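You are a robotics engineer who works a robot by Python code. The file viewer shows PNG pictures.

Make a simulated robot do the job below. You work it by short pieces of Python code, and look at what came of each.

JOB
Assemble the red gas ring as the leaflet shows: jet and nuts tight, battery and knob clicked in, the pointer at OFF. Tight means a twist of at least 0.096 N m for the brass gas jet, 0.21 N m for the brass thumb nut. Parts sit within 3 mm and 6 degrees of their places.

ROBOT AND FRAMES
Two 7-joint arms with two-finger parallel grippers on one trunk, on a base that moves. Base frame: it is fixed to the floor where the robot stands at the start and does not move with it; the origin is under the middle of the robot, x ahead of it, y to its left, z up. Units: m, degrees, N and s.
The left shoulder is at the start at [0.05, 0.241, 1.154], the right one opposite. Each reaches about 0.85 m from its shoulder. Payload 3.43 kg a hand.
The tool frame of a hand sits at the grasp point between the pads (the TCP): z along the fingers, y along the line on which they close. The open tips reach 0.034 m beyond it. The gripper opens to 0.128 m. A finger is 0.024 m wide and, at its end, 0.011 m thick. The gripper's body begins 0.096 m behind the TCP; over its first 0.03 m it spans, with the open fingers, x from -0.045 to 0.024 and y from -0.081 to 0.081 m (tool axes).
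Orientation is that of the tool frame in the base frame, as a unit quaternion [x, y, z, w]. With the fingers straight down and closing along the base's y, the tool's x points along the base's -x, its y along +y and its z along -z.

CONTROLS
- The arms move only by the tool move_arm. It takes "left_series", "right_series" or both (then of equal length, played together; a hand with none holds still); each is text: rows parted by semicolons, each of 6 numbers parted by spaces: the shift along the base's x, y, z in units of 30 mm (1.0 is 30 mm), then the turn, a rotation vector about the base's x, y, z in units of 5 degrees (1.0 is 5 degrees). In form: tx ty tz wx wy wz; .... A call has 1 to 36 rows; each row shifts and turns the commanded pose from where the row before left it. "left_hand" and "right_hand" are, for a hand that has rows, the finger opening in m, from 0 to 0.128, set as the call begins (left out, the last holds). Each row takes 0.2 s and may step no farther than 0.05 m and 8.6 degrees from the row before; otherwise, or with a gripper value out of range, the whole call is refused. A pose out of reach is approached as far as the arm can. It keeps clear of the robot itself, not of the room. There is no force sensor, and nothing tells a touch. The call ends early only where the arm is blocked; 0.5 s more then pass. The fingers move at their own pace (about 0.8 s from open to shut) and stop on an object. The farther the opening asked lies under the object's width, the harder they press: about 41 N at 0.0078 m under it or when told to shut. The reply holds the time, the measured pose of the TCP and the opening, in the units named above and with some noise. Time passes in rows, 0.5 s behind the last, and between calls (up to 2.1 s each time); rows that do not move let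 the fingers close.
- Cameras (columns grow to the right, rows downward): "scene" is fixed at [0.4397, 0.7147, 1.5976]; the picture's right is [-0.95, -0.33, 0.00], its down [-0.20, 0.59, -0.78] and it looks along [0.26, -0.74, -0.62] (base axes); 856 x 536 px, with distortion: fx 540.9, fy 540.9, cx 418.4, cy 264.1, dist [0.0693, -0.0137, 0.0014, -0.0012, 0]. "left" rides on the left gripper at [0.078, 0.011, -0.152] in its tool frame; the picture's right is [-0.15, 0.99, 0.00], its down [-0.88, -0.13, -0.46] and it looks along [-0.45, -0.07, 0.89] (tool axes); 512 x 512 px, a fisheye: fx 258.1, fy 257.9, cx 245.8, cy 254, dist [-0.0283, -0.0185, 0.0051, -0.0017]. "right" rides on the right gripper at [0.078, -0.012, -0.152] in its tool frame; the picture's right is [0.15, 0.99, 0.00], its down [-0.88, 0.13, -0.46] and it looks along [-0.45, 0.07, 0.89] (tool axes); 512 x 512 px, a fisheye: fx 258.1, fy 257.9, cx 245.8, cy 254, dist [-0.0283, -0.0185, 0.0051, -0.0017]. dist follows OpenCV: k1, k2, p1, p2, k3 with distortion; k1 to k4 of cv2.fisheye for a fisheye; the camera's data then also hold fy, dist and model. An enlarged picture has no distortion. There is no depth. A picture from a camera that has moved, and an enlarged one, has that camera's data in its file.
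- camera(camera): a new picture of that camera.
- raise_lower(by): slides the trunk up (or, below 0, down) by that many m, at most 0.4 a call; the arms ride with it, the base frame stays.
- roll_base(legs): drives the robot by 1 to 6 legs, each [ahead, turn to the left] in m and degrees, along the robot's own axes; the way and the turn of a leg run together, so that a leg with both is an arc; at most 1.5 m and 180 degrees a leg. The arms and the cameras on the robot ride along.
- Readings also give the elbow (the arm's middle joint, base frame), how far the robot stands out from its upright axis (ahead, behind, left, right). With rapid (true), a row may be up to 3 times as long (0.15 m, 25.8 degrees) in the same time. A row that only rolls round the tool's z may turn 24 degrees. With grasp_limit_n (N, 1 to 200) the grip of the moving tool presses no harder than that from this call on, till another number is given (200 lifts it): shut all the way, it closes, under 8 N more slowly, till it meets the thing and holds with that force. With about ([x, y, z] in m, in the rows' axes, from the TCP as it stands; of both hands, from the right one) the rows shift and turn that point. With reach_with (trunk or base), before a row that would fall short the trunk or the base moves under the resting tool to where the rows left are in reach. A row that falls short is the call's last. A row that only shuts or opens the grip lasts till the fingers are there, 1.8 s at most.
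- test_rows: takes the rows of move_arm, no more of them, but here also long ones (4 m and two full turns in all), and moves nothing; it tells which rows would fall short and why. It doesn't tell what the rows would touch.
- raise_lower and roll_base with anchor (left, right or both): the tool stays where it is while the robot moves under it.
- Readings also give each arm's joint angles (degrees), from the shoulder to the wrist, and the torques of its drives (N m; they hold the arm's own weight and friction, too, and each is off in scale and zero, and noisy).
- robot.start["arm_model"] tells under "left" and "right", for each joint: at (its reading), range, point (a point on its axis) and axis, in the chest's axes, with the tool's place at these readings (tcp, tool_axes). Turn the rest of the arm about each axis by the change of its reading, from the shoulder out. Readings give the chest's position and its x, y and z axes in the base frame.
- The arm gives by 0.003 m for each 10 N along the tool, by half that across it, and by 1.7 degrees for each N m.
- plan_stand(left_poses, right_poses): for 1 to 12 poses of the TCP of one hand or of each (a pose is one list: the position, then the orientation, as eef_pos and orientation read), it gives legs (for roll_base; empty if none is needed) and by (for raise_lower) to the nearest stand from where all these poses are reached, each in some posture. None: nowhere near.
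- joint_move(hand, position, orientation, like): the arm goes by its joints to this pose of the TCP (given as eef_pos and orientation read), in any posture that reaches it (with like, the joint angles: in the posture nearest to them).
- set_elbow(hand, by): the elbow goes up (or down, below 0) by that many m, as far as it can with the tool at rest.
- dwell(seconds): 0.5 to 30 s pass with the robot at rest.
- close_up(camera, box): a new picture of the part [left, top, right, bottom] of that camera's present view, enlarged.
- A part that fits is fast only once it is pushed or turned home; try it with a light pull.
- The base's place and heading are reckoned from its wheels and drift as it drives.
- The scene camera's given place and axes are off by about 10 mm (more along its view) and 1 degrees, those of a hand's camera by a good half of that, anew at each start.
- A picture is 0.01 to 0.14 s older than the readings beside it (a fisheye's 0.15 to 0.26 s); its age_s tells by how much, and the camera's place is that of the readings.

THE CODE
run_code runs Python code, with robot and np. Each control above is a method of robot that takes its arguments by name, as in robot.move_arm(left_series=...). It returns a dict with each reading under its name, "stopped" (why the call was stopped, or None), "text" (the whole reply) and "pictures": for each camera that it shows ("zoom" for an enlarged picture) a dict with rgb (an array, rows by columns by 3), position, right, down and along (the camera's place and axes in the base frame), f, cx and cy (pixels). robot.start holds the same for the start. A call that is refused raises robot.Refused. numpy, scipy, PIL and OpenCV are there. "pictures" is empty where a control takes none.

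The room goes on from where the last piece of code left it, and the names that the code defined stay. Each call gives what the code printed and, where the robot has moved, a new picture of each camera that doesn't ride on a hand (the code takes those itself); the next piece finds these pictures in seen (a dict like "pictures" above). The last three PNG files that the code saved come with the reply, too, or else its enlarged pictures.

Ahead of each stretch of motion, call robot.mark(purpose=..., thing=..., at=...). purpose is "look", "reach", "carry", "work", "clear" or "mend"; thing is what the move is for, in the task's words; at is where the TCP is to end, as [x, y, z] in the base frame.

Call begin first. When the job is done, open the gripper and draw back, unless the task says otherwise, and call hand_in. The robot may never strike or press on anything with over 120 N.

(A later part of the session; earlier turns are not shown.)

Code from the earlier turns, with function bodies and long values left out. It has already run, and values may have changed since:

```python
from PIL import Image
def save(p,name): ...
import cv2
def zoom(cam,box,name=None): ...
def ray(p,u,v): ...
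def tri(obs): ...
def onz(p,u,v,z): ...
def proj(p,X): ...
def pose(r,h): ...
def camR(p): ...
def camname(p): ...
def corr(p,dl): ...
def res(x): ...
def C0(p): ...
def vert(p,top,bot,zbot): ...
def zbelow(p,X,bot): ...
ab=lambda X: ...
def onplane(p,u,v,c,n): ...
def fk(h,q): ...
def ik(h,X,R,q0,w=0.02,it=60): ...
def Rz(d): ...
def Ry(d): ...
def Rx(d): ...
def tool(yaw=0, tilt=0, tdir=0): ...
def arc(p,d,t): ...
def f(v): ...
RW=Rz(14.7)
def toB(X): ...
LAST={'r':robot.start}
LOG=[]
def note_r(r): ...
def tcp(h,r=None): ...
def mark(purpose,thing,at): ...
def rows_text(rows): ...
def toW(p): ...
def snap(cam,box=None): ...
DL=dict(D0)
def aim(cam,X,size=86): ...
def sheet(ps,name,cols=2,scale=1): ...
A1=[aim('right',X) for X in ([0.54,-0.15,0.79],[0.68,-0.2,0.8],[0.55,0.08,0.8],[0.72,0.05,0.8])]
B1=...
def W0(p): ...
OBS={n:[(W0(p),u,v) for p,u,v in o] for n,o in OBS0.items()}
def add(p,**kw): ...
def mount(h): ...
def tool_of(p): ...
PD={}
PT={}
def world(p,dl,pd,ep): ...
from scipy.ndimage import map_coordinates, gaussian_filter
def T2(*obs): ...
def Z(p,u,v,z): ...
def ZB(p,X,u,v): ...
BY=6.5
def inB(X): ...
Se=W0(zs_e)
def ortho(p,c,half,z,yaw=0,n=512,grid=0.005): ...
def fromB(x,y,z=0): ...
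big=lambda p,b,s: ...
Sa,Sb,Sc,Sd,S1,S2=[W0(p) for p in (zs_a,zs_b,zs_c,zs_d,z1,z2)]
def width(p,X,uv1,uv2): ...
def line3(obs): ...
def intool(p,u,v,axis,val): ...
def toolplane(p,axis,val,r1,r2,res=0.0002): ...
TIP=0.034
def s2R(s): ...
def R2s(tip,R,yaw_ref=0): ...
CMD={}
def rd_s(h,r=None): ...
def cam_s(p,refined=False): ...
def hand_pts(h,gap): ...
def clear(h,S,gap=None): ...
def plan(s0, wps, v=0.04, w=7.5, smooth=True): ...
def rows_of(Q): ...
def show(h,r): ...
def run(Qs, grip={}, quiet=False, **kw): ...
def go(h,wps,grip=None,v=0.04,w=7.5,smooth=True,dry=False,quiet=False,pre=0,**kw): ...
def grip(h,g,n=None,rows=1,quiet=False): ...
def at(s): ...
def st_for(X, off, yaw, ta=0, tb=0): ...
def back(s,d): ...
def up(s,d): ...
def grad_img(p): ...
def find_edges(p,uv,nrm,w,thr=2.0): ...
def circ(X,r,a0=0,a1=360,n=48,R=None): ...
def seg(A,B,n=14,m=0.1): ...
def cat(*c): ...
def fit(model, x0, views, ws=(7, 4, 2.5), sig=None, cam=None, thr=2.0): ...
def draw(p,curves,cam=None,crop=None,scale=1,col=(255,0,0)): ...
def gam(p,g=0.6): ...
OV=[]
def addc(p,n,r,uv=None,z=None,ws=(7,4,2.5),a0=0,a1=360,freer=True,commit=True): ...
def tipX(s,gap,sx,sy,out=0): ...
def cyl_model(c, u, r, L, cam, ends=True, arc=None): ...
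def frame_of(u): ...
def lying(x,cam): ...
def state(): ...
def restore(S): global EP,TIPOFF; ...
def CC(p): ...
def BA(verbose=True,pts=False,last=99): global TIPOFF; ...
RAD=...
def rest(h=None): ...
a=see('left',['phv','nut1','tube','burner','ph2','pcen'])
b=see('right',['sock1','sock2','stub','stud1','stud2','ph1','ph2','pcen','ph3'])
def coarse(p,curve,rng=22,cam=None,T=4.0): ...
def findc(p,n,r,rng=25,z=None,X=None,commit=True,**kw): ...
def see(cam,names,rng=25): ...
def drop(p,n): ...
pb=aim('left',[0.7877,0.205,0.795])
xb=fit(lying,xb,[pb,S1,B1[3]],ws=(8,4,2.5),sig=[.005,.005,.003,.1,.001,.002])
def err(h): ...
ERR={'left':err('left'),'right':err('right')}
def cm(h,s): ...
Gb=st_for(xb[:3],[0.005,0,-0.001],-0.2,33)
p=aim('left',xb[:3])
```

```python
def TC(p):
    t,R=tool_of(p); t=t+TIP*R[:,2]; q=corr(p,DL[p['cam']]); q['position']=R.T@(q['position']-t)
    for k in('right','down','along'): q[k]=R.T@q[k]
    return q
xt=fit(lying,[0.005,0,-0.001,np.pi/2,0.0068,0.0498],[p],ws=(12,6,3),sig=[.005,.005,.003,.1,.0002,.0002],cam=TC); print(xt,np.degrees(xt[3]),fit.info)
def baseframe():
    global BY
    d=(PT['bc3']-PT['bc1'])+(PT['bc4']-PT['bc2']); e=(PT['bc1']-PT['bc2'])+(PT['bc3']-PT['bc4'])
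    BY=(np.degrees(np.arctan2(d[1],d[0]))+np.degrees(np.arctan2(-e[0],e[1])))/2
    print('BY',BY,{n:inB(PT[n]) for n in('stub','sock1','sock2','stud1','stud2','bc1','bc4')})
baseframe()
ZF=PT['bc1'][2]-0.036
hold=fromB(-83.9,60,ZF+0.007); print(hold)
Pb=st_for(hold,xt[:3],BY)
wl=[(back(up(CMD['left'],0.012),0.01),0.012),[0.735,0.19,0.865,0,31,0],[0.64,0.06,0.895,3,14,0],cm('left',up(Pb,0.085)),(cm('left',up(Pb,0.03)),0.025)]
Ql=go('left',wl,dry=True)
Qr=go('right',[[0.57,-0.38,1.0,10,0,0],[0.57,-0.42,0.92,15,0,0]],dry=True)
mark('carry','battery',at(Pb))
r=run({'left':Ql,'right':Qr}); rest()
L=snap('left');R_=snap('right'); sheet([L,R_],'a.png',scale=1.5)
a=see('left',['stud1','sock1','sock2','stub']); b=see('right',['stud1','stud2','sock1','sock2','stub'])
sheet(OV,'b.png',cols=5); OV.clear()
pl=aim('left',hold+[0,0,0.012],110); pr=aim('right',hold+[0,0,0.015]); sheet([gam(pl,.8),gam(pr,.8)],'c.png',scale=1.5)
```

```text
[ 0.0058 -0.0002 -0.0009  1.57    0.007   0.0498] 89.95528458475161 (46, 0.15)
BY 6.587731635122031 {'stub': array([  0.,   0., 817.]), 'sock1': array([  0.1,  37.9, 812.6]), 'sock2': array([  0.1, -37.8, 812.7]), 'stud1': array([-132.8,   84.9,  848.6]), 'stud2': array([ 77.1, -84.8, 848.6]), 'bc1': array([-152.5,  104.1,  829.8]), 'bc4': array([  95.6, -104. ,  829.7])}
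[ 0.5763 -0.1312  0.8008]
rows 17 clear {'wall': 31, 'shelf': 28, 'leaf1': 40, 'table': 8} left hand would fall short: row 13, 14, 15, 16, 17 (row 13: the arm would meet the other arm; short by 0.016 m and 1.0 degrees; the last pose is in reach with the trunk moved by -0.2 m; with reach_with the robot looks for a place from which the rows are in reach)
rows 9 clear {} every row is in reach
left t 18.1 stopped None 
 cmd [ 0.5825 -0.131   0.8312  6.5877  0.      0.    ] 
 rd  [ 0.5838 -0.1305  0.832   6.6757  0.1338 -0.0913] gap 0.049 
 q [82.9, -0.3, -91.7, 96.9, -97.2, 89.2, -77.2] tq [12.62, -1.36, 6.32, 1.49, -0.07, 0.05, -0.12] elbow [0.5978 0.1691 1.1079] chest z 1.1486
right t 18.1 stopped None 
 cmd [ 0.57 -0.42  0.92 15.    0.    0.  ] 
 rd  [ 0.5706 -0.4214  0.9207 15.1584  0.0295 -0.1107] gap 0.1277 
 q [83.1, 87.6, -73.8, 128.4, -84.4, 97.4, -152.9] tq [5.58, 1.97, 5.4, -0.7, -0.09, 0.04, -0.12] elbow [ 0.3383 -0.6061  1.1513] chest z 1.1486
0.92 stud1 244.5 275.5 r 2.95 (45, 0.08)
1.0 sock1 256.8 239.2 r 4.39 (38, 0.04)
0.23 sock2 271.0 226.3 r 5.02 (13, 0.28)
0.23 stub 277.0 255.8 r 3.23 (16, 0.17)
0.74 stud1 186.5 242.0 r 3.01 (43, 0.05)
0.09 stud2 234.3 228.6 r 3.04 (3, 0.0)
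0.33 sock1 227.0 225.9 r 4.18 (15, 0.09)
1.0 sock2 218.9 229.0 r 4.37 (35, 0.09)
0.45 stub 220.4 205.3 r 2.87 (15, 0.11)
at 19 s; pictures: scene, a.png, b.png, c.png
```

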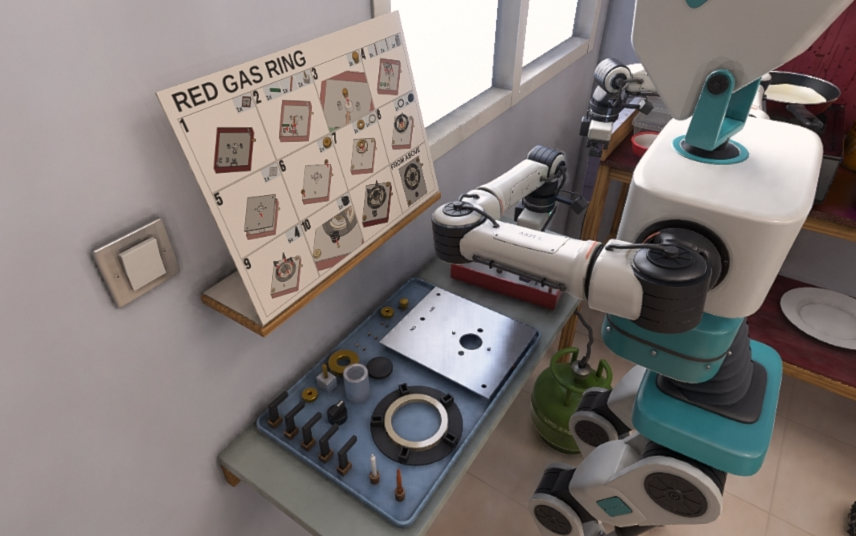

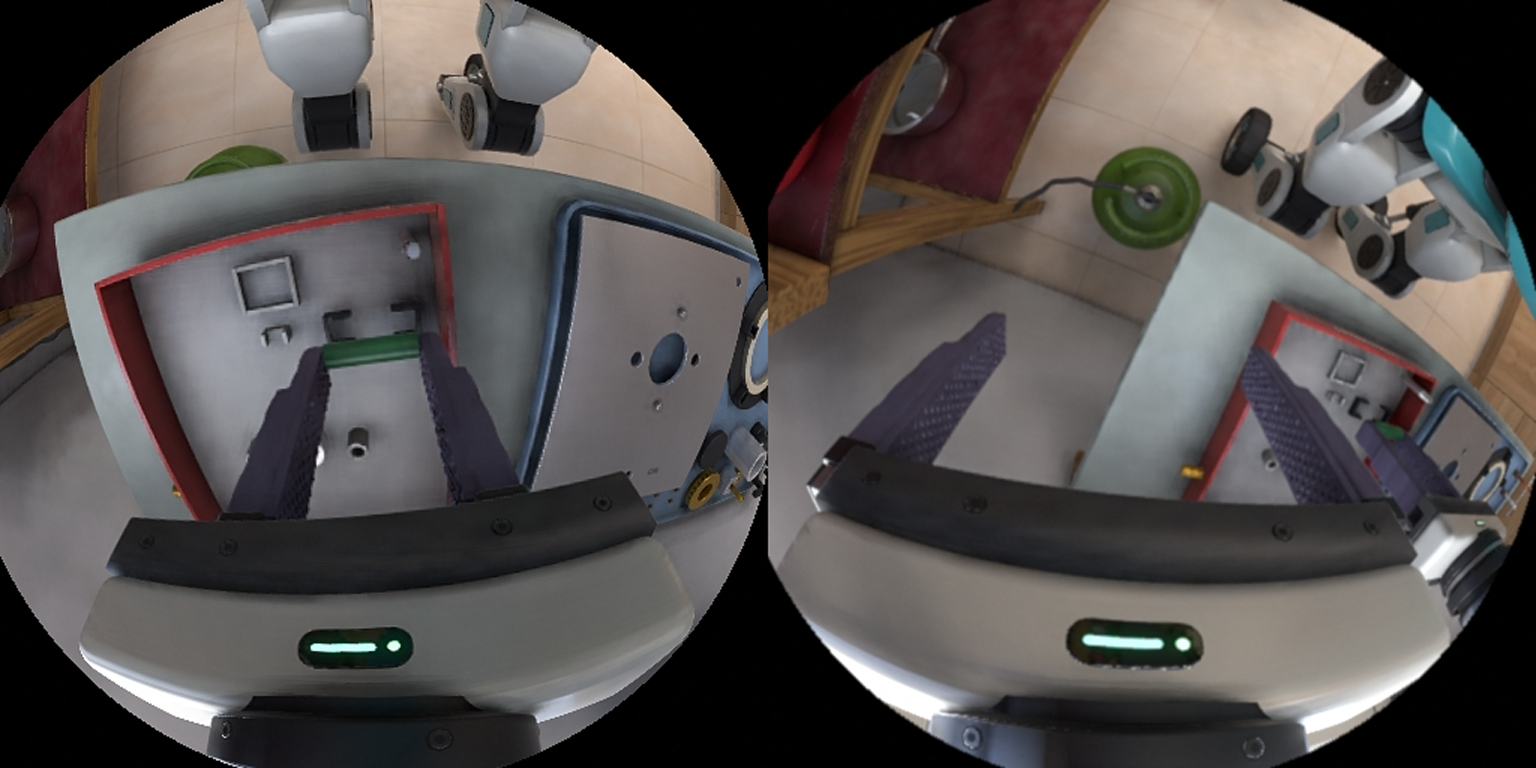

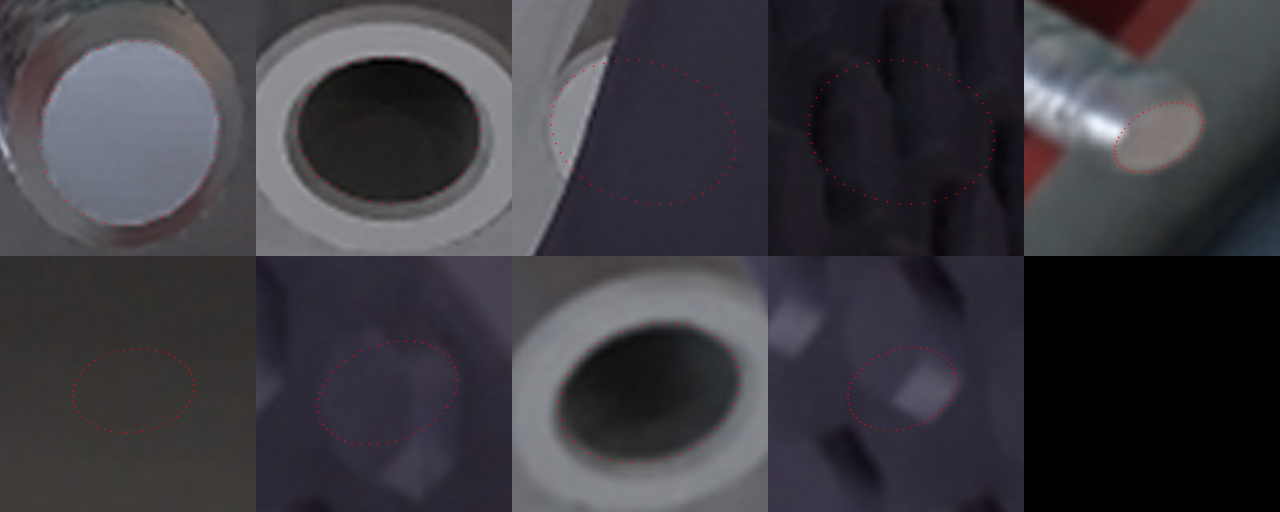

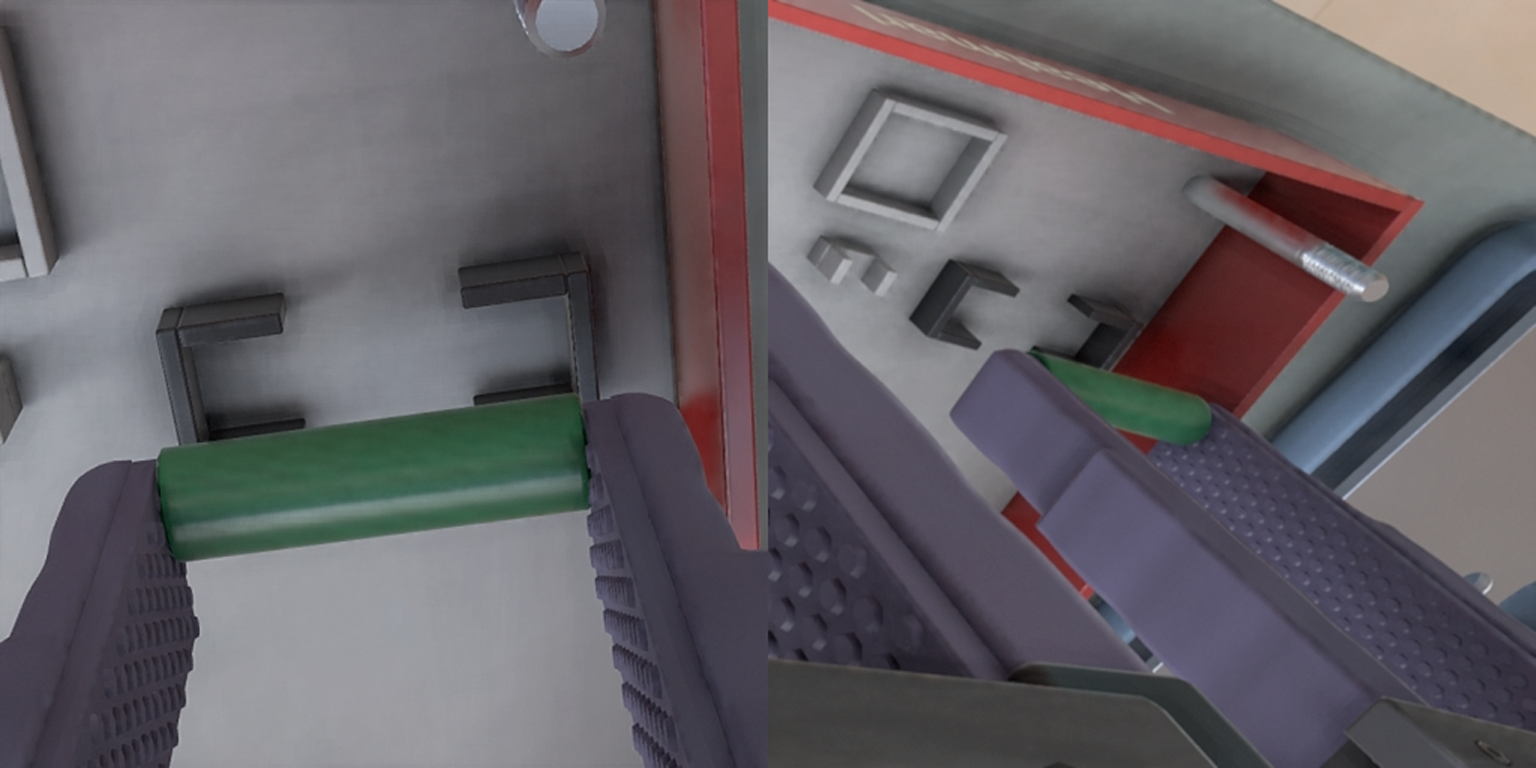

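```python
for n in('sock2','stub'): drop(a[n],n)
for n in('stud2','sock1','stub'): drop(b[n],n)
def see(cam,names,rng=25,thr=0.68):
    k=(cam,len(LOG)); out={}
    if cam!='scene' and k not in PD:
        p=snap(cam); PD[k]=np.r_[0,0,0,0.7*(tcp(cam)[0]-tool_of(p)[0])]
    for n in names:
        try: p=aim(cam,PT[n])
        except robot.Refused: print(n,'refused'); continue
        if cam!='scene': p['sig']=1.5
        X=PT[n]; best=max(((coarse(p,circ(X,RAD[n]*f,n=64),rng),f) for f in(0.985,1,1.015)),key=lambda t:t[0][1])
        (d,sc),f=best
        if sc<thr: print(n,'not seen',round(sc,2)); continue
        out[n]=p; print(round(sc,2),d,end=' '); addc(p,n,RAD[n]*f,proj(CC(p),X)[0]+d,z=X[2],ws=(2.5,2,1.5))
    return out
a=see('left',['pcen','ph1','ph2','ph3'])
def rect(c,yaw,hx,hy,z,n=10):
    C=[Rz(yaw)@np.array([sx*hx,sy*hy,0])+[c[0],c[1],z] for sx,sy in((1,1),(1,-1),(-1,-1),(-1,1))]
    return cat(*[seg(C[i],C[(i+1)%4],n) for i in range(4)])
def seat(x,cam=None): return cat(rect(x[:2],x[3],.0155,.0185,x[2]),rect(x[:2],x[3],.0125,.0155,x[2]))
def addm(p,n,model,x0,rng=20):
    x0=np.array(x0,float); d,sc=coarse(p,model(x0),rng); X=Z(p,*(proj(CC(p),x0[:3])[0]+d),x0[2]); x0[:3]=X
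    x=fit(model,x0,[p],ws=(2.5,2,1.5),sig=[.01,.01,1e-6]+[1]*(len(x0)-3)); u,v=proj(CC(p),x[:3])[0]
    OBS[n]=[o for o in OBS.get(n,[]) if o[0] is not p]+[(p,u,v)]
    sz=np.ptp(proj(CC(p),model(x)[0]),axis=0).max(); OV.append(cv2.resize(draw(gam(p,.8),model(x),crop=max(40,int(sz*1.3))),(256,256),interpolation=cv2.INTER_AREA)); print(n,round(sc,2),d,x,fit.info); return x
def holder(x,cam=None):
    F=lambda u,v:Rz(x[3])@np.array([u,v,0])/1000+x[:3]; o=[]
    for s in(-1,1):
        o+=[seg(F(-11,29*s),F(11,29*s),8),seg(F(-8,26*s),F(8,26*s),8)]
        for t in(-1,1): o+=[seg(F(11*t,12*s),F(11*t,29*s),6),seg(F(8*t,12*s),F(8*t,26*s),6),seg(F(8*t,12*s),F(11*t,12*s),2,0.3)]
    return cat(*o)
PT['seat']=fromB(-118,0,ZF+0.008); PT['hold']=fromB(-83.9,60,ZF+0.009)
ps=aim('left',PT['seat']); ps['sig']=1.5
for p in(A1[0],B1[7],Se,pr,ps): addm(p,'seat',seat,np.r_[PT['seat'],BY])
for p in(A1[0],pl,pr): addm(p,'hold',holder,np.r_[PT['hold'],BY])
add(pr,bc1=((1423-768)/1.5,202/1.5))
sheet(OV,'a.png',cols=4); OV.clear()
BA(last=4)
print(PT['seat'],PT['hold'],PT['bc1'],PT['stub']); baseframe(); print(inB(PT['seat']),inB(PT['hold']))
```

```text
0.97 [-1 -3] pcen 184.8 264.0 r 22.88 (35, 0.15)
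0.83 [-1 -3] ph1 195.6 265.8 r 6.18 (42, 0.1)
0.92 [-2 -3] ph2 169.9 266.5 r 6.0 (42, 0.07)
0.89 [-2 -1] ph3 383.7 428.2 r 4.57 (42, 0.09)
seat 0.98 [0 1] [ 0.5496 -0.1946  0.8018  6.7038] (56, 0.16)
seat 0.95 [0 1] [ 0.5496 -0.1951  0.8018  6.6516] (61, 0.16)
seat 0.92 [-1  2] [ 0.5491 -0.1935  0.8018  6.8552] (66, 0.26)
seat 0.99 [-4 -2] [ 0.5491 -0.1966  0.8018  6.8189] (70, 0.17)
seat 0.93 [ -3 -20] [ 0.5459 -0.1946  0.8018  6.6352] (24, 0.12)
hold 0.63 [-2  4] [ 0.5778 -0.1315  0.8028  6.6866] (46, 0.31)
hold 0.55 [ -3 -20] [ 0.572  -0.1317  0.8028  6.7954] (38, 0.31)
hold 0.56 [-3  0] [ 0.577  -0.1323  0.8028  6.3021] (55, 0.26)
cost 165.2 n 457 EP {0: array([ 0.0012,  0.0001, -0.0024]), 2: array([0.0005, 0.0009, 0.0007])} tip [-0.0006  0.0008]
scene [ 0.6297 -0.9106  0.2269] [ 5.6585 -4.1456  4.8473] +- [0.09 0.1  0.08] [2.2 1.9 2.2]
left [-0.7981 -0.4199 -0.2918] [-1.0496 -5.9166 -4.5428] +- [0.11 0.09 0.07] [0.4 0.4 1. ]
right [0.2668 0.2924 0.429 ] [3.6823 3.112  2.9163] +- [0.12 0.09 0.07] [0.4 0.5 0.9]
('right', 4) rot [ 0.05 -0.   -0.05] true-cam [-0.5  1.   0.7] true-rd [ 0.4 -1.2  0.8] true-cmd [ 0.33  0.21 -0.17 -0.08  0.13  0.02]
('left', 4) rot [-0.    0.03  0.02] true-cam [-1.6 -1.2 -0.9] true-rd [ 0.2  1.  -0.6] true-cmd [-0.69  0.71 -1.47 -0.13  0.24 -0.1 ]
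('left', 9) rot [ 0.02 -0.02  0.02] true-cam [-0.8  1.  -0.3] true-rd [ 1.1 -0.9  0. ] true-cmd [ 2.44 -0.17  0.88  0.12  0.17 -0.08]
('right', 9) rot [ 0.01  0.02 -0.  ] true-cam [-1.1  0.3 -0.3] true-rd [0.1 0.4 0.2] true-cmd [ 0.82 -0.91  0.88  0.21  0.19  0.11]
seat [ 0.5488 -0.1952  0.8006] [1.7, 1.4, 0.9, 0.4, 11.4]
hold [ 0.5755 -0.1319  0.8014] [6.4, 11.1, 4.0]
[ 0.5488 -0.1952  0.8006] [ 0.5755 -0.1319  0.8014] [ 0.5026 -0.0955  0.8291] [ 0.6662 -0.1815  0.8166]
BY 6.560418011969659 {'stub': array([  0. ,   0. , 816.6]), 'sock1': array([  0.3,  38.1, 812.4]), 'sock2': array([  0.1, -37.9, 812.2]), 'stud1': array([-132.8,   85. ,  848.5]), 'stud2': array([ 77.1, -84.9, 848.4]), 'bc1': array([-152.7,  104.2,  829.1]), 'bc4': array([  95.8, -104.2,  829.2])}
[-118.3   -0.2  800.6] [-84.5  59.7 801.4]
at 19 s; pictures: a.png
```

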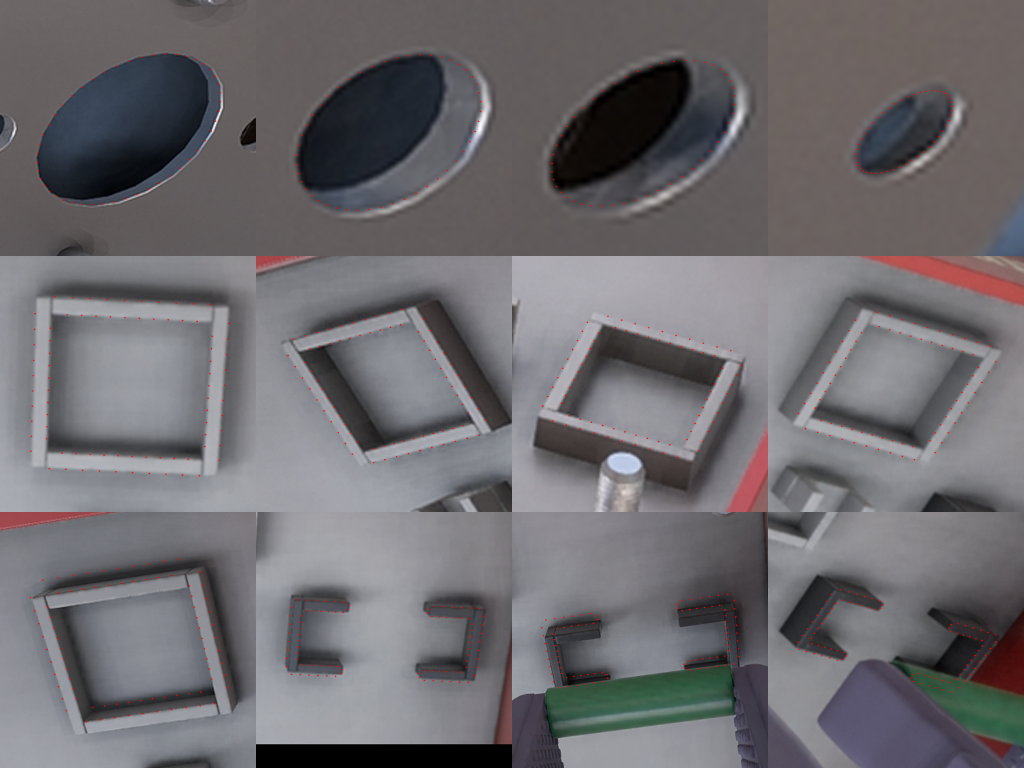

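```python
drop(ps,'seat'); drop(pl,'hold'); BA(verbose=False)
addm(ps,'seat',seat,np.r_[PT['seat'],BY],6); addm(pl,'hold',holder,np.r_[PT['hold'],BY],6); BA(last=2); baseframe()
print(inB(PT['seat']),inB(PT['hold']))
xw=fit(lying,np.r_[hold+[0.002,0,0.03],np.radians(90+BY),0.007,0.0498],[pl,pr],ws=(14,7,3),sig=[.005,.005,.005,.1,.0002,.0002]); print('battery',inB(xw[:3]),np.degrees(xw[3])-90,fit.info)
xt=fit(lying,xt,[pl],ws=(6,3),sig=[.005,.005,.003,.1,.0002,.0002],cam=TC); cs=cam_s(pl,True); print(xt,inB(cs[:3]+s2R(cs)@xt[:3]),cs)
sheet([draw(gam(pl,.8),cat(holder(np.r_[PT['hold'],BY]),lying(xw,CC(pl))),scale=2),draw(gam(pr,.8),cat(holder(np.r_[PT['hold'],BY]),lying(xw,CC(pr))),scale=2)],'a.png'); OV.clear()
```

```text
cost 111.8 n 453 EP {0: array([ 0.0013, -0.0003, -0.0017]), 2: array([0.0006, 0.0002, 0.0017])} tip [-0.0006  0.0009]
scene [ 0.623  -0.959   0.1927] [ 6.5608 -4.2306  4.8903] +- [0.09 0.1  0.08] [2.2 1.9 2.2]
left [-0.7361 -0.4253 -0.2852] [-1.0321 -5.6863 -4.6788] +- [0.11 0.09 0.07] [0.4 0.4 1. ]
right [0.2136 0.3055 0.4177] [3.6317 2.9268 2.8585] +- [0.12 0.09 0.07] [0.4 0.5 0.9]
seat 0.93 [ 1 -1] [ 0.5491 -0.1949  0.8008  6.7846] (37, 0.2)
hold 0.52 [ 1 -1] [ 0.5771 -0.1314  0.8031  6.6137] (45, 0.14)
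cost 112.5 n 457 EP {0: array([ 0.0013, -0.0002, -0.0019]), 2: array([0.0006, 0.0004, 0.0015])} tip [-0.0006  0.0009]
scene [ 0.6233 -0.9513  0.1986] [ 6.4022 -4.2098  4.864 ] +- [0.09 0.1  0.08] [2.2 1.9 2.2]
left [-0.7361 -0.4303 -0.2893] [-1.0121 -5.6862 -4.6755] +- [0.11 0.09 0.07] [0.4 0.4 1. ]
right [0.2186 0.3057 0.4193] [3.631  2.9427 2.8648] +- [0.12 0.09 0.07] [0.4 0.5 0.9]
('left', 9) rot [ 0.01  0.   -0.01] true-cam [-1.1  0.9 -0. ] true-rd [ 0.9 -1.   0.3] true-cmd [ 2.09 -0.36  1.1   0.09  0.14 -0.09]
('right', 9) rot [ 0.02  0.01 -0.01] true-cam [-0.8  0.3 -0.4] true-rd [0.4 0.4 0.2] true-cmd [ 1.14 -0.88  0.85  0.2   0.2   0.11]
BY 6.608727018004942 {'stub': array([  0. ,   0. , 816.6]), 'sock1': array([  0.2,  37.9, 812.3]), 'sock2': array([  0.1, -37.9, 812.2]), 'stud1': array([-133. ,   85. ,  848.4]), 'stud2': array([ 77.2, -84.9, 848.3]), 'bc1': array([-152.7,  104.1,  829.2]), 'bc4': array([  95.8, -104.2,  829.2])}
[-117.9   -0.   800.7] [-82.8  59.8 802.6]
battery [-81.9  59.  834.3] 6.769575720856523 (76, 0.25)
[ 0.006  -0.0002 -0.0009  1.5695  0.007   0.0498] [-81.5  58.9 833.2] [ 0.5846 -0.1314  0.8323  6.6812  0.1439 -0.0924]
at 19 s; pictures: none, as the robot has not moved
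```

```python
def dB(x,y,z=0): return np.r_[Rz(BY)@np.array([x,y,z])/1000,0,0,0]
s1=CMD['left']+dB(-1.1,0.8,-15); s2=CMD['left']+dB(-1.1,0.8,-28.5)
r=go('left',[(s1,0.012),(s2,0.006)]); rest()
p1=aim('left',PT['hold'],110); p2=aim('right',PT['hold']); sheet([gam(p1,.8),gam(p2,.8)],'d.png',scale=1.5)
```

```text
left t 20.0 stopped None 
 cmd [ 0.5814 -0.1304  0.8027  6.5877  0.      0.    ] 
 rd  [ 0.5813 -0.1306  0.8033  6.6757  0.1338 -0.0913] gap 0.049 
 q [80.4, -0.3, -94.5, 96.3, -100.0, 86.7, -77.2] tq [11.81, -1.28, 5.69, 1.56, 0.06, -0.11, -0.01] elbow [0.5962 0.1682 1.0944] chest z 1.1486
at 21 s; pictures: scene, d.png
```

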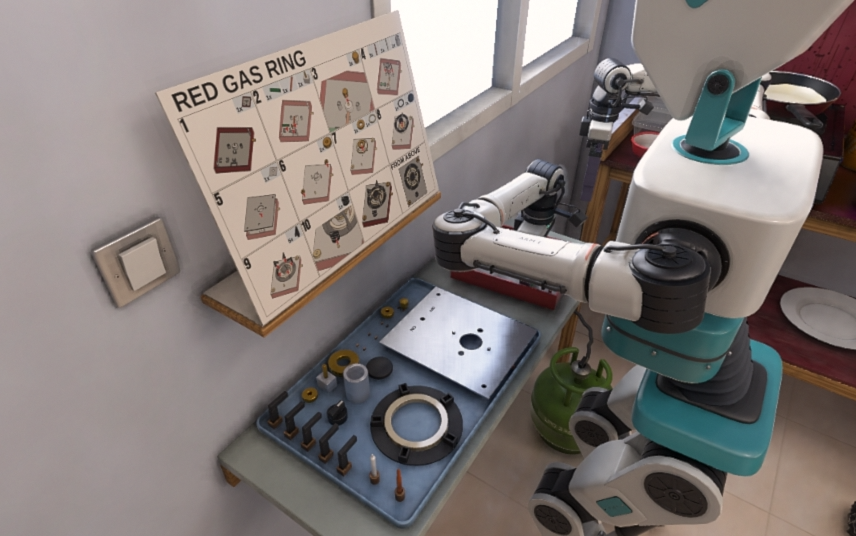

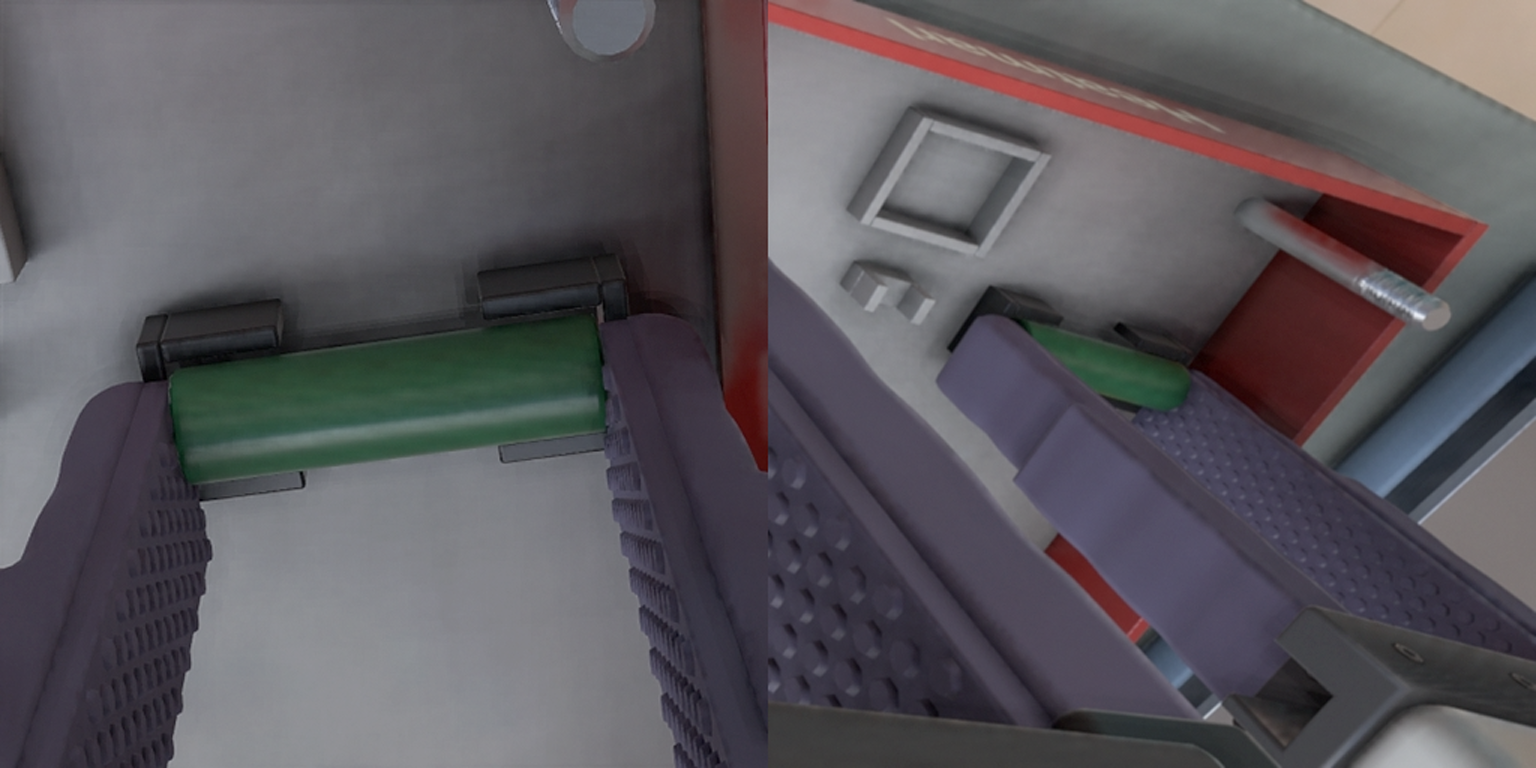

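```python
grip('left',0.054,quiet=True)
sP=CMD['left']+dB(-6,0,13)
mark('work','battery',at(sP+dB(0,0,-10)))
go('left',[CMD['left']+dB(0,0,9),sP],v=0.012,quiet=True)
grip('left',0.0,n=20); rest()
p1=aim('left',PT['hold'],110); p2=aim('right',PT['hold'])
see('left',['stud1','pcen','ph2'])
def batt(views,z0):
    x=fit(lying,np.r_[PT['hold'][:2],z0,np.radians(90+BY),0.007,0.0498],views,ws=(10,5,2.5),sig=[.002,.002,.005,.1,.0002,.0002]); print('battery',inB(x[:3]),np.degrees(x[3])-90,fit.info); return x
xw=batt([p2],0.802)
sheet([draw(gam(p,.8),lying(xw,CC(p))) for p in(p1,p2)],'e.png',scale=1.5); OV.clear()
```

```text
left t 25.0 stopped None 
 cmd [ 0.5754 -0.131   0.8157  6.5877  0.      0.    ] 
 rd  [ 0.5761 -0.1313  0.8148  6.6757  0.1338 -0.0913] gap 0.0 
 q [81.3, -0.4, -93.6, 97.8, -99.1, 87.7, -75.9] tq [12.32, -1.54, 6.18, 1.42, -0.03, 0.13, -0.01] elbow [0.5952 0.1685 1.0986] chest z 1.1486
stud1 not seen 0.67
0.97 [-1  0] pcen 186.8 258.9 r 23.02 (44, 0.11)
0.94 [-2  0] ph2 175.8 257.7 r 6.03 (48, 0.1)
battery [-82.5  60.5 803.2] 8.256581504524789 (33, 0.21)
at 26 s; pictures: scene, e.png
```

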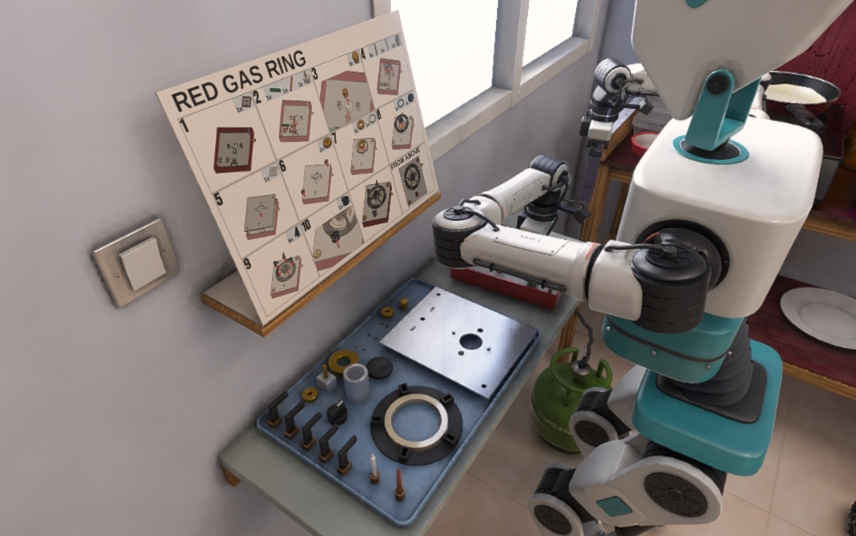

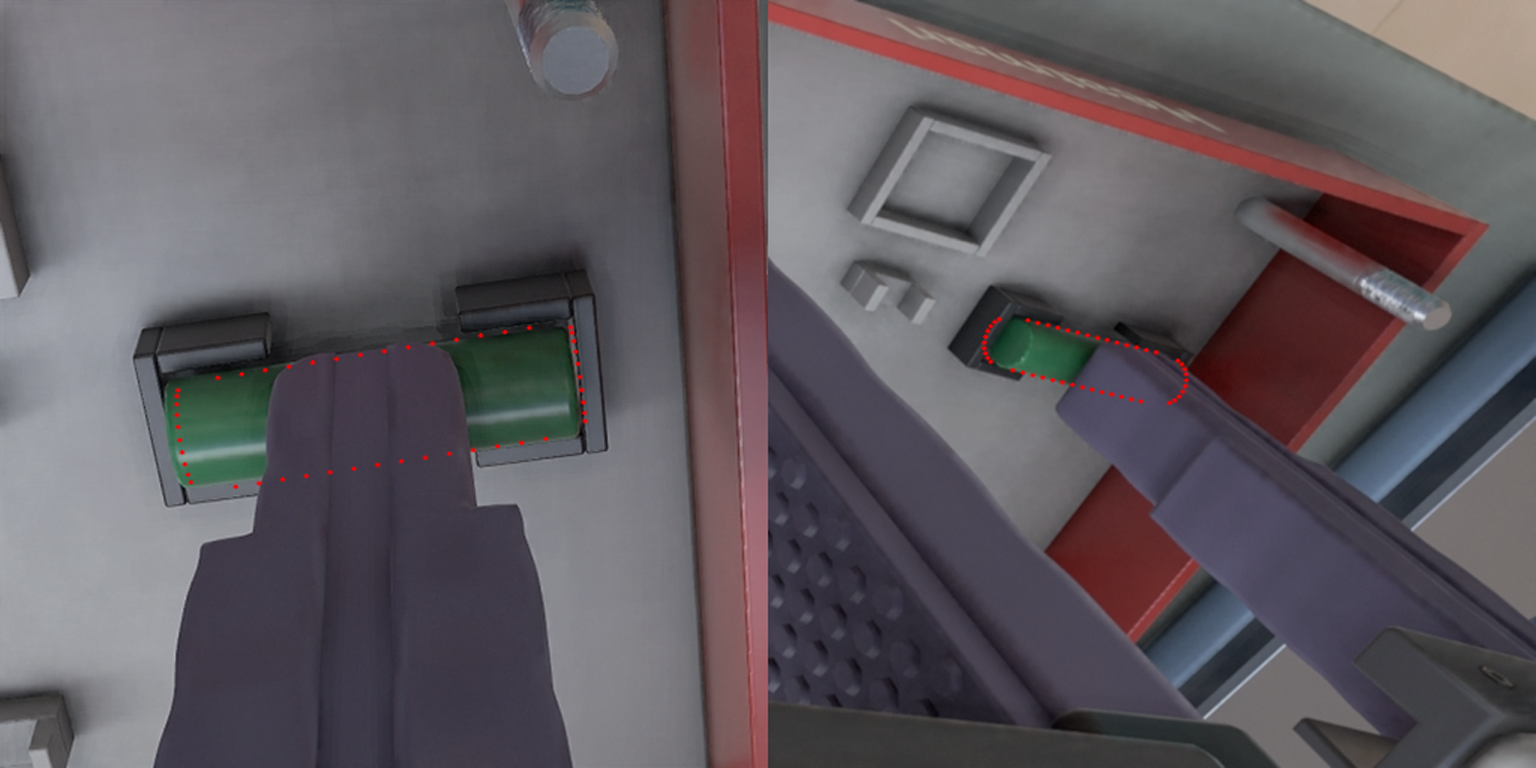

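```python
def wrench(h,r,r0):
    t,R,P,A=fk(h,r[h+'_joint angles']); Rc=RW@np.array(r['chest axes']).T; t=t+TIP*R[:,2]
    dt=np.array(r[h+'_joint torques'])-np.array(r0[h+'_joint torques']); sg=np.array([.4,.3,.25,.2,.07,.07,.04])
    J=np.cross(A,t-P); F=np.linalg.lstsq(J/sg[:,None],dt/sg,rcond=None)[0]
    return np.round(Rc@F,1)   # force the hand exerts
r0=LAST['r']; z0=CMD['left'].copy()
def press(h,s,r0,v=0.004,tag=''):
    r=go(h,[s],v=v,smooth=False,quiet=True); print(tag,'cmd z %.4f'%CMD[h][2],'rd-cmd',np.round((rd_s(h)-CMD[h])*[1000,1000,1000,1,1,1],1),'F',wrench(h,r,r0),'gap',r[h+'_finger_gap'],'t7',r[h+'_joint torques'][6],r['stopped']); return r
press('left',up(z0,-0.011),r0)
press('left',up(z0,-0.016),r0)
p1=aim('left',PT['hold'],110); p2=aim('right',PT['hold']); xw=batt([p2],0.801)
sheet([gam(p,.8) for p in(p1,p2)],'d.png',scale=1.5)
```

```text
cmd z 0.8047 rd-cmd [-0.2 -0.1  2.2  0.1  0.1 -0.1] F [-0.4 -1.5 -8.2] gap 0.0 t7 0.08 None
 cmd z 0.7997 rd-cmd [-0.5  0.1  7.1 -0.   0.1  0.1] F [  0.6  -3.1 -19.6] gap 0.0 t7 -0.07 None
battery [-84.   60.8 801.7] 9.404357587627103 (27, 0.43)
at 27 s; pictures: scene, d.png
```

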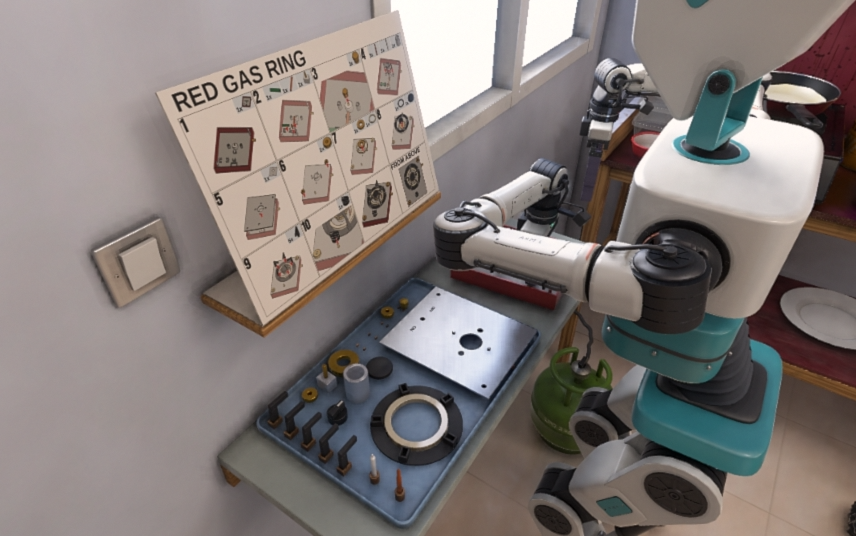

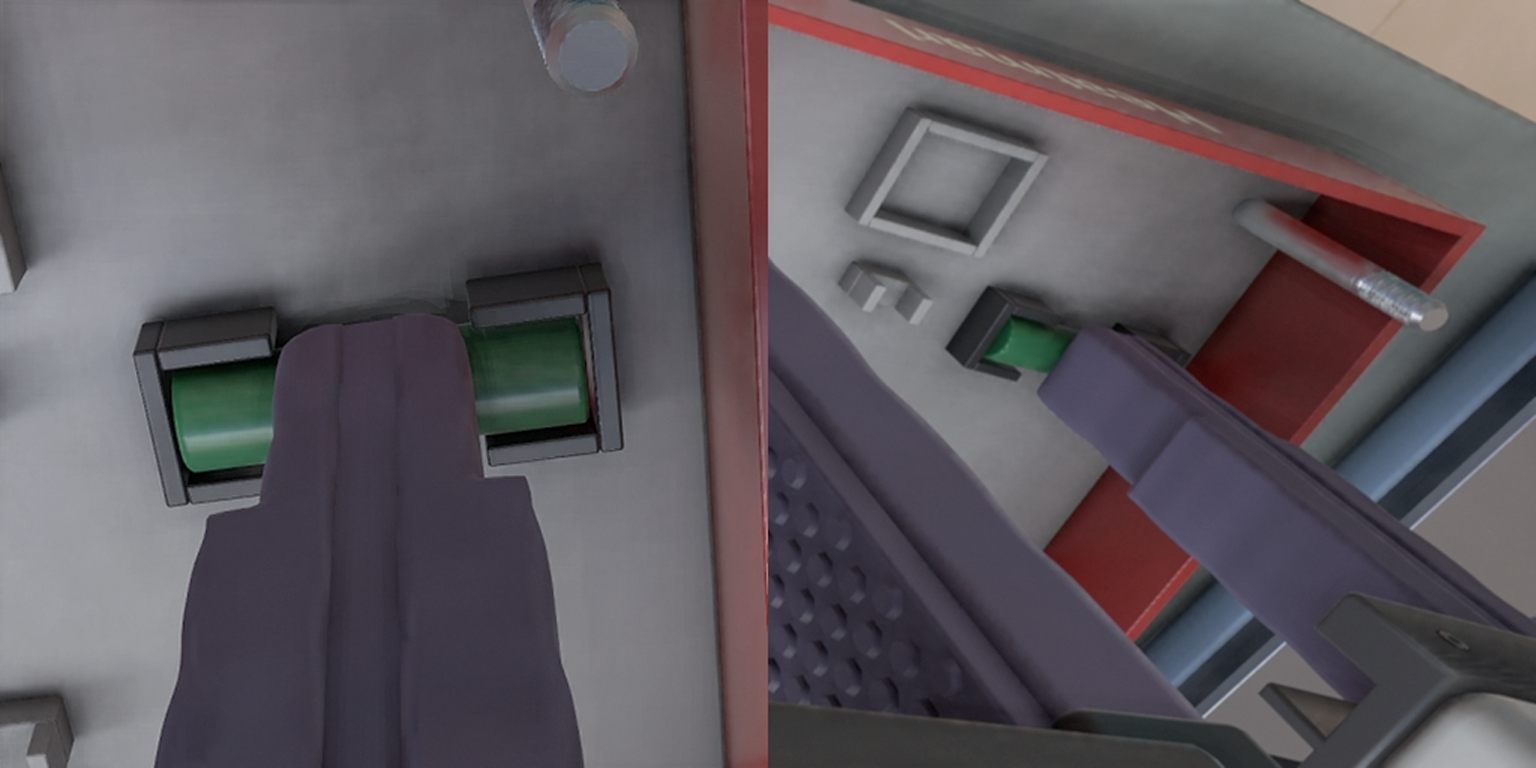

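```python
go('left',[up(z0,-0.002)],v=0.008,quiet=True)
r=grip('left',0.054,quiet=True)
sG=z0.copy(); sG[2]=0.8035
go('left',[sG],v=0.008,quiet=True)
r0=grip('left',0.0,n=3); rest()
pA=aim('left',PT['hold'],110); pA2=aim('right',PT['hold'])
press('left',up(sG,0.003),r0,v=0.002); rest()
pB=aim('left',PT['hold'],110); pB2=aim('right',PT['hold'])
sheet([gam(p,.8) for p in(pA,pA2,pB,pB2)],'e.png')
```

```text
left t 31.7 stopped None 
 cmd [ 0.5754 -0.131   0.8035  6.5877  0.      0.    ] 
 rd  [ 0.5747 -0.1321  0.8048  6.5533  0.1127  0.0211] gap 0.0495 
 q [80.5, -0.6, -94.7, 97.3, -100.1, 86.7, -76.0] tq [11.92, -1.99, 5.73, 1.53, -0.08, -0.06, -0.01] elbow [0.5932 0.1657 1.0958] chest z 1.1476
 cmd z 0.8065 rd-cmd [-0.7 -0.8 -1.6  0.1 -0.1  0.1] F [1.2 2.4 7.6] gap 0.0496 t7 -0.02 None
at 33 s; pictures: scene, e.png
```

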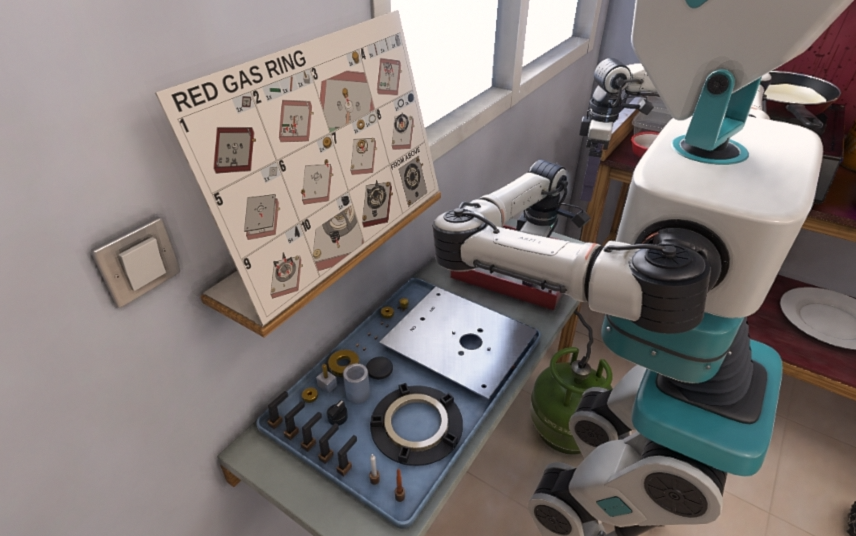

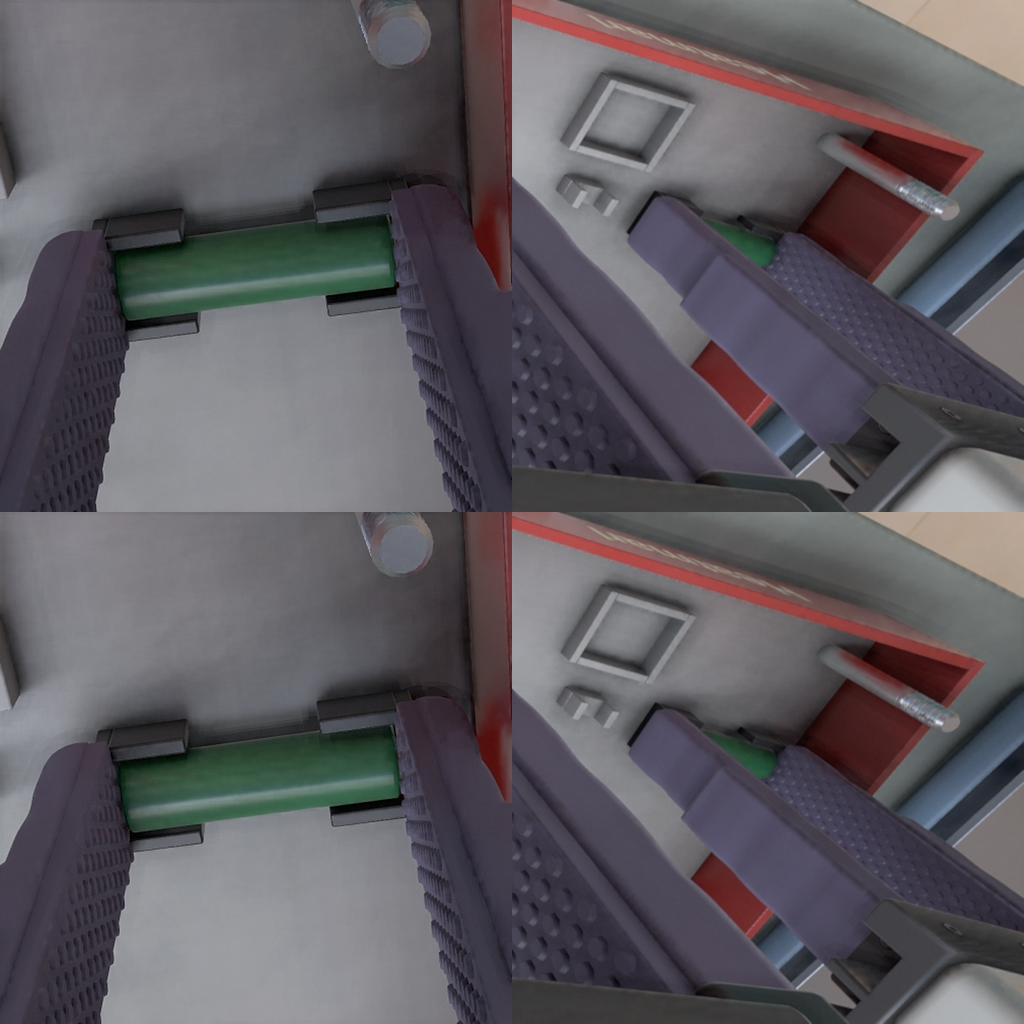

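```python
def vtop(x,cam=None): return rect(x[:2],x[3],x[4],x[5],x[2])
zv=ZB(Sa,PT['vstem'],453,104)[2]
xv=fit(vtop,[*PT['vstem'][:2],zv,-5,0.0145,0.0115],[Sa],ws=(6,3,2),sig=[.001,.001,.001,10,.002,.002]); print(xv,fit.info)
Image.fromarray(draw(gam(Sa,.8),vtop(xv),crop=220)).save('a.png')
def ikW(h,s,q0=None):
    r=LAST['r']; Rc=RW@np.array(r['chest axes']).T; c=RW@np.array(r['chest position']); R=s2R(s)
    q,e,P=ik(h,Rc.T@(at(s)-c),Rc.T@R,r[h+'_joint angles'] if q0 is None else q0,w=0.004); return np.round(q).astype(int),round(e,4),np.round(Rc@P[3]+c,2)
def rot_about(s,X,d):
    s=np.array(s,float); o=s.copy(); o[:3]=Rz(d)@(s[:3]-X)+X; o[3]+=d; o[4:6]=(Rz(d)@np.r_[s[4:6],0])[:2]; return o
for yaw,td in((0,0),(15,15),(25,25)):
    G=st_for(PT['vstem']+[0,0,-0.014],[0,0,-0.008],yaw,34*np.cos(np.radians(td)),34*np.sin(np.radians(td)))
    P=rot_about(G,PT['vstem'],BY-90-xv[3]); P[:3]+=np.r_[(PT['seat']-PT['vstem'])[:2],0.01]
    print(yaw,clear('left',[G,back(G,0.03)],0.03),ikW('left',G),P,ikW('left',P))
```

```text
[ 0.776   0.3378  0.8093 -4.5472  0.015   0.012 ] (41, 0.06)
0 {'shelf': 31, 'table': 35} (array([  84,   75, -102,  109, -123,   47, -133]), np.float64(0.0), array([0.38, 0.48, 1.13])) [  0.5501  -0.1994   0.831  -78.8441   6.5783 -33.3575] (array([  88,   11, -107,  119, -123,   48, -139]), np.float64(0.0), array([0.6 , 0.23, 1.13]))
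15 {'wall': 36, 'shelf': 26, 'leaf1': 40, 'table': 35} (array([  84,   70, -102,  111, -132,   58, -110]), np.float64(0.0), array([0.4 , 0.47, 1.13])) [  0.5512  -0.1991   0.831  -63.8441  14.9877 -30.5183] (array([  86,    7, -106,  122, -133,   60, -116]), np.float64(0.0), array([0.6 , 0.21, 1.12]))
25 {'wall': 32, 'shelf': 19, 'leaf1': 33, 'table': 35} (array([  85,   66, -103,  111, -134,   66,  -98]), np.float64(0.0), array([0.42, 0.46, 1.13])) [  0.5519  -0.1987   0.831  -53.8441  20.0595 -27.4521] (array([  87,    2, -107,  123, -136,   67, -101]), np.float64(0.0), array([0.6 , 0.18, 1.13]))
at 33 s; pictures: a.png
```

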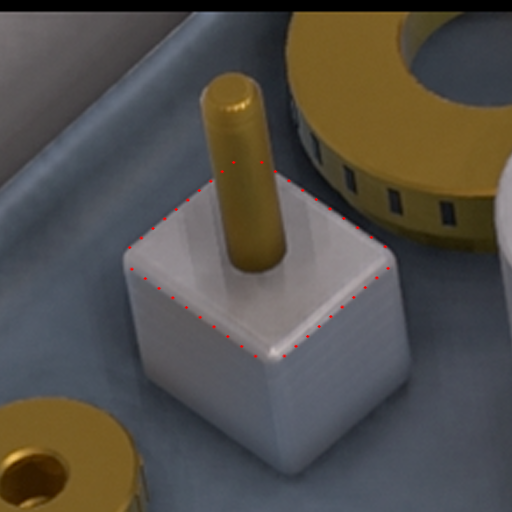

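```python
mark('clear','battery',at(up(CMD['left'],0.05)))
grip('left',0.054,n=25,quiet=True)
Gv=st_for(PT['vstem']+[0,0,-0.014],[0,0,-0.008],-3,34,0)
wl=[(up(CMD['left'],0.065),0.03),[0.62,0.06,0.90,2,14,0],[0.71,0.30,0.90,-2,31,0],(cm('left',back(Gv,0.035)),0.03)]
Q=go('left',wl,dry=True)
mark('reach','gas valve',at(Gv))
Q=plan(CMD['left'],wl)
r=run({'left':Q[:5]},quiet=True) if False else None
r=go('left',wl); rest()
a=see('left',['tube','burner','nut1','phv'])
pv=aim('left',PT['vstem']+[0,0,-0.025],110); L=snap('left')
sheet([gam(pv,.8),L],'a.png',scale=1.5); sheet(OV,'b.png',cols=4); OV.clear()
```

```text
rows 19 clear {'shelf': 36, 'table': 27} every row is in reach
left t 38.3 stopped None 
 cmd [ 0.7613  0.3363  0.8513 -3.     34.      0.    ] 
 rd  [ 0.7626  0.3389  0.8503 -2.8652 33.9015  0.1224] gap 0.054 
 q [78.7, 79.5, -91.6, 114.3, -120.4, 52.8, -138.7] tq [8.69, 0.83, 6.52, 1.43, -0.44, -0.32, 0.03] elbow [0.3596 0.4894 1.131 ] chest z 1.1476
0.89 [ 9 10] tube 280.9 281.2 r 22.19 (37, 0.17)
burner not seen 0.62
0.88 [2 2] nut1 304.3 260.5 r 14.13 (40, 0.24)
0.98 [4 2] phv 286.3 280.3 r 5.73 (44, 0.11)
at 39 s; pictures: scene, a.png, b.png
```

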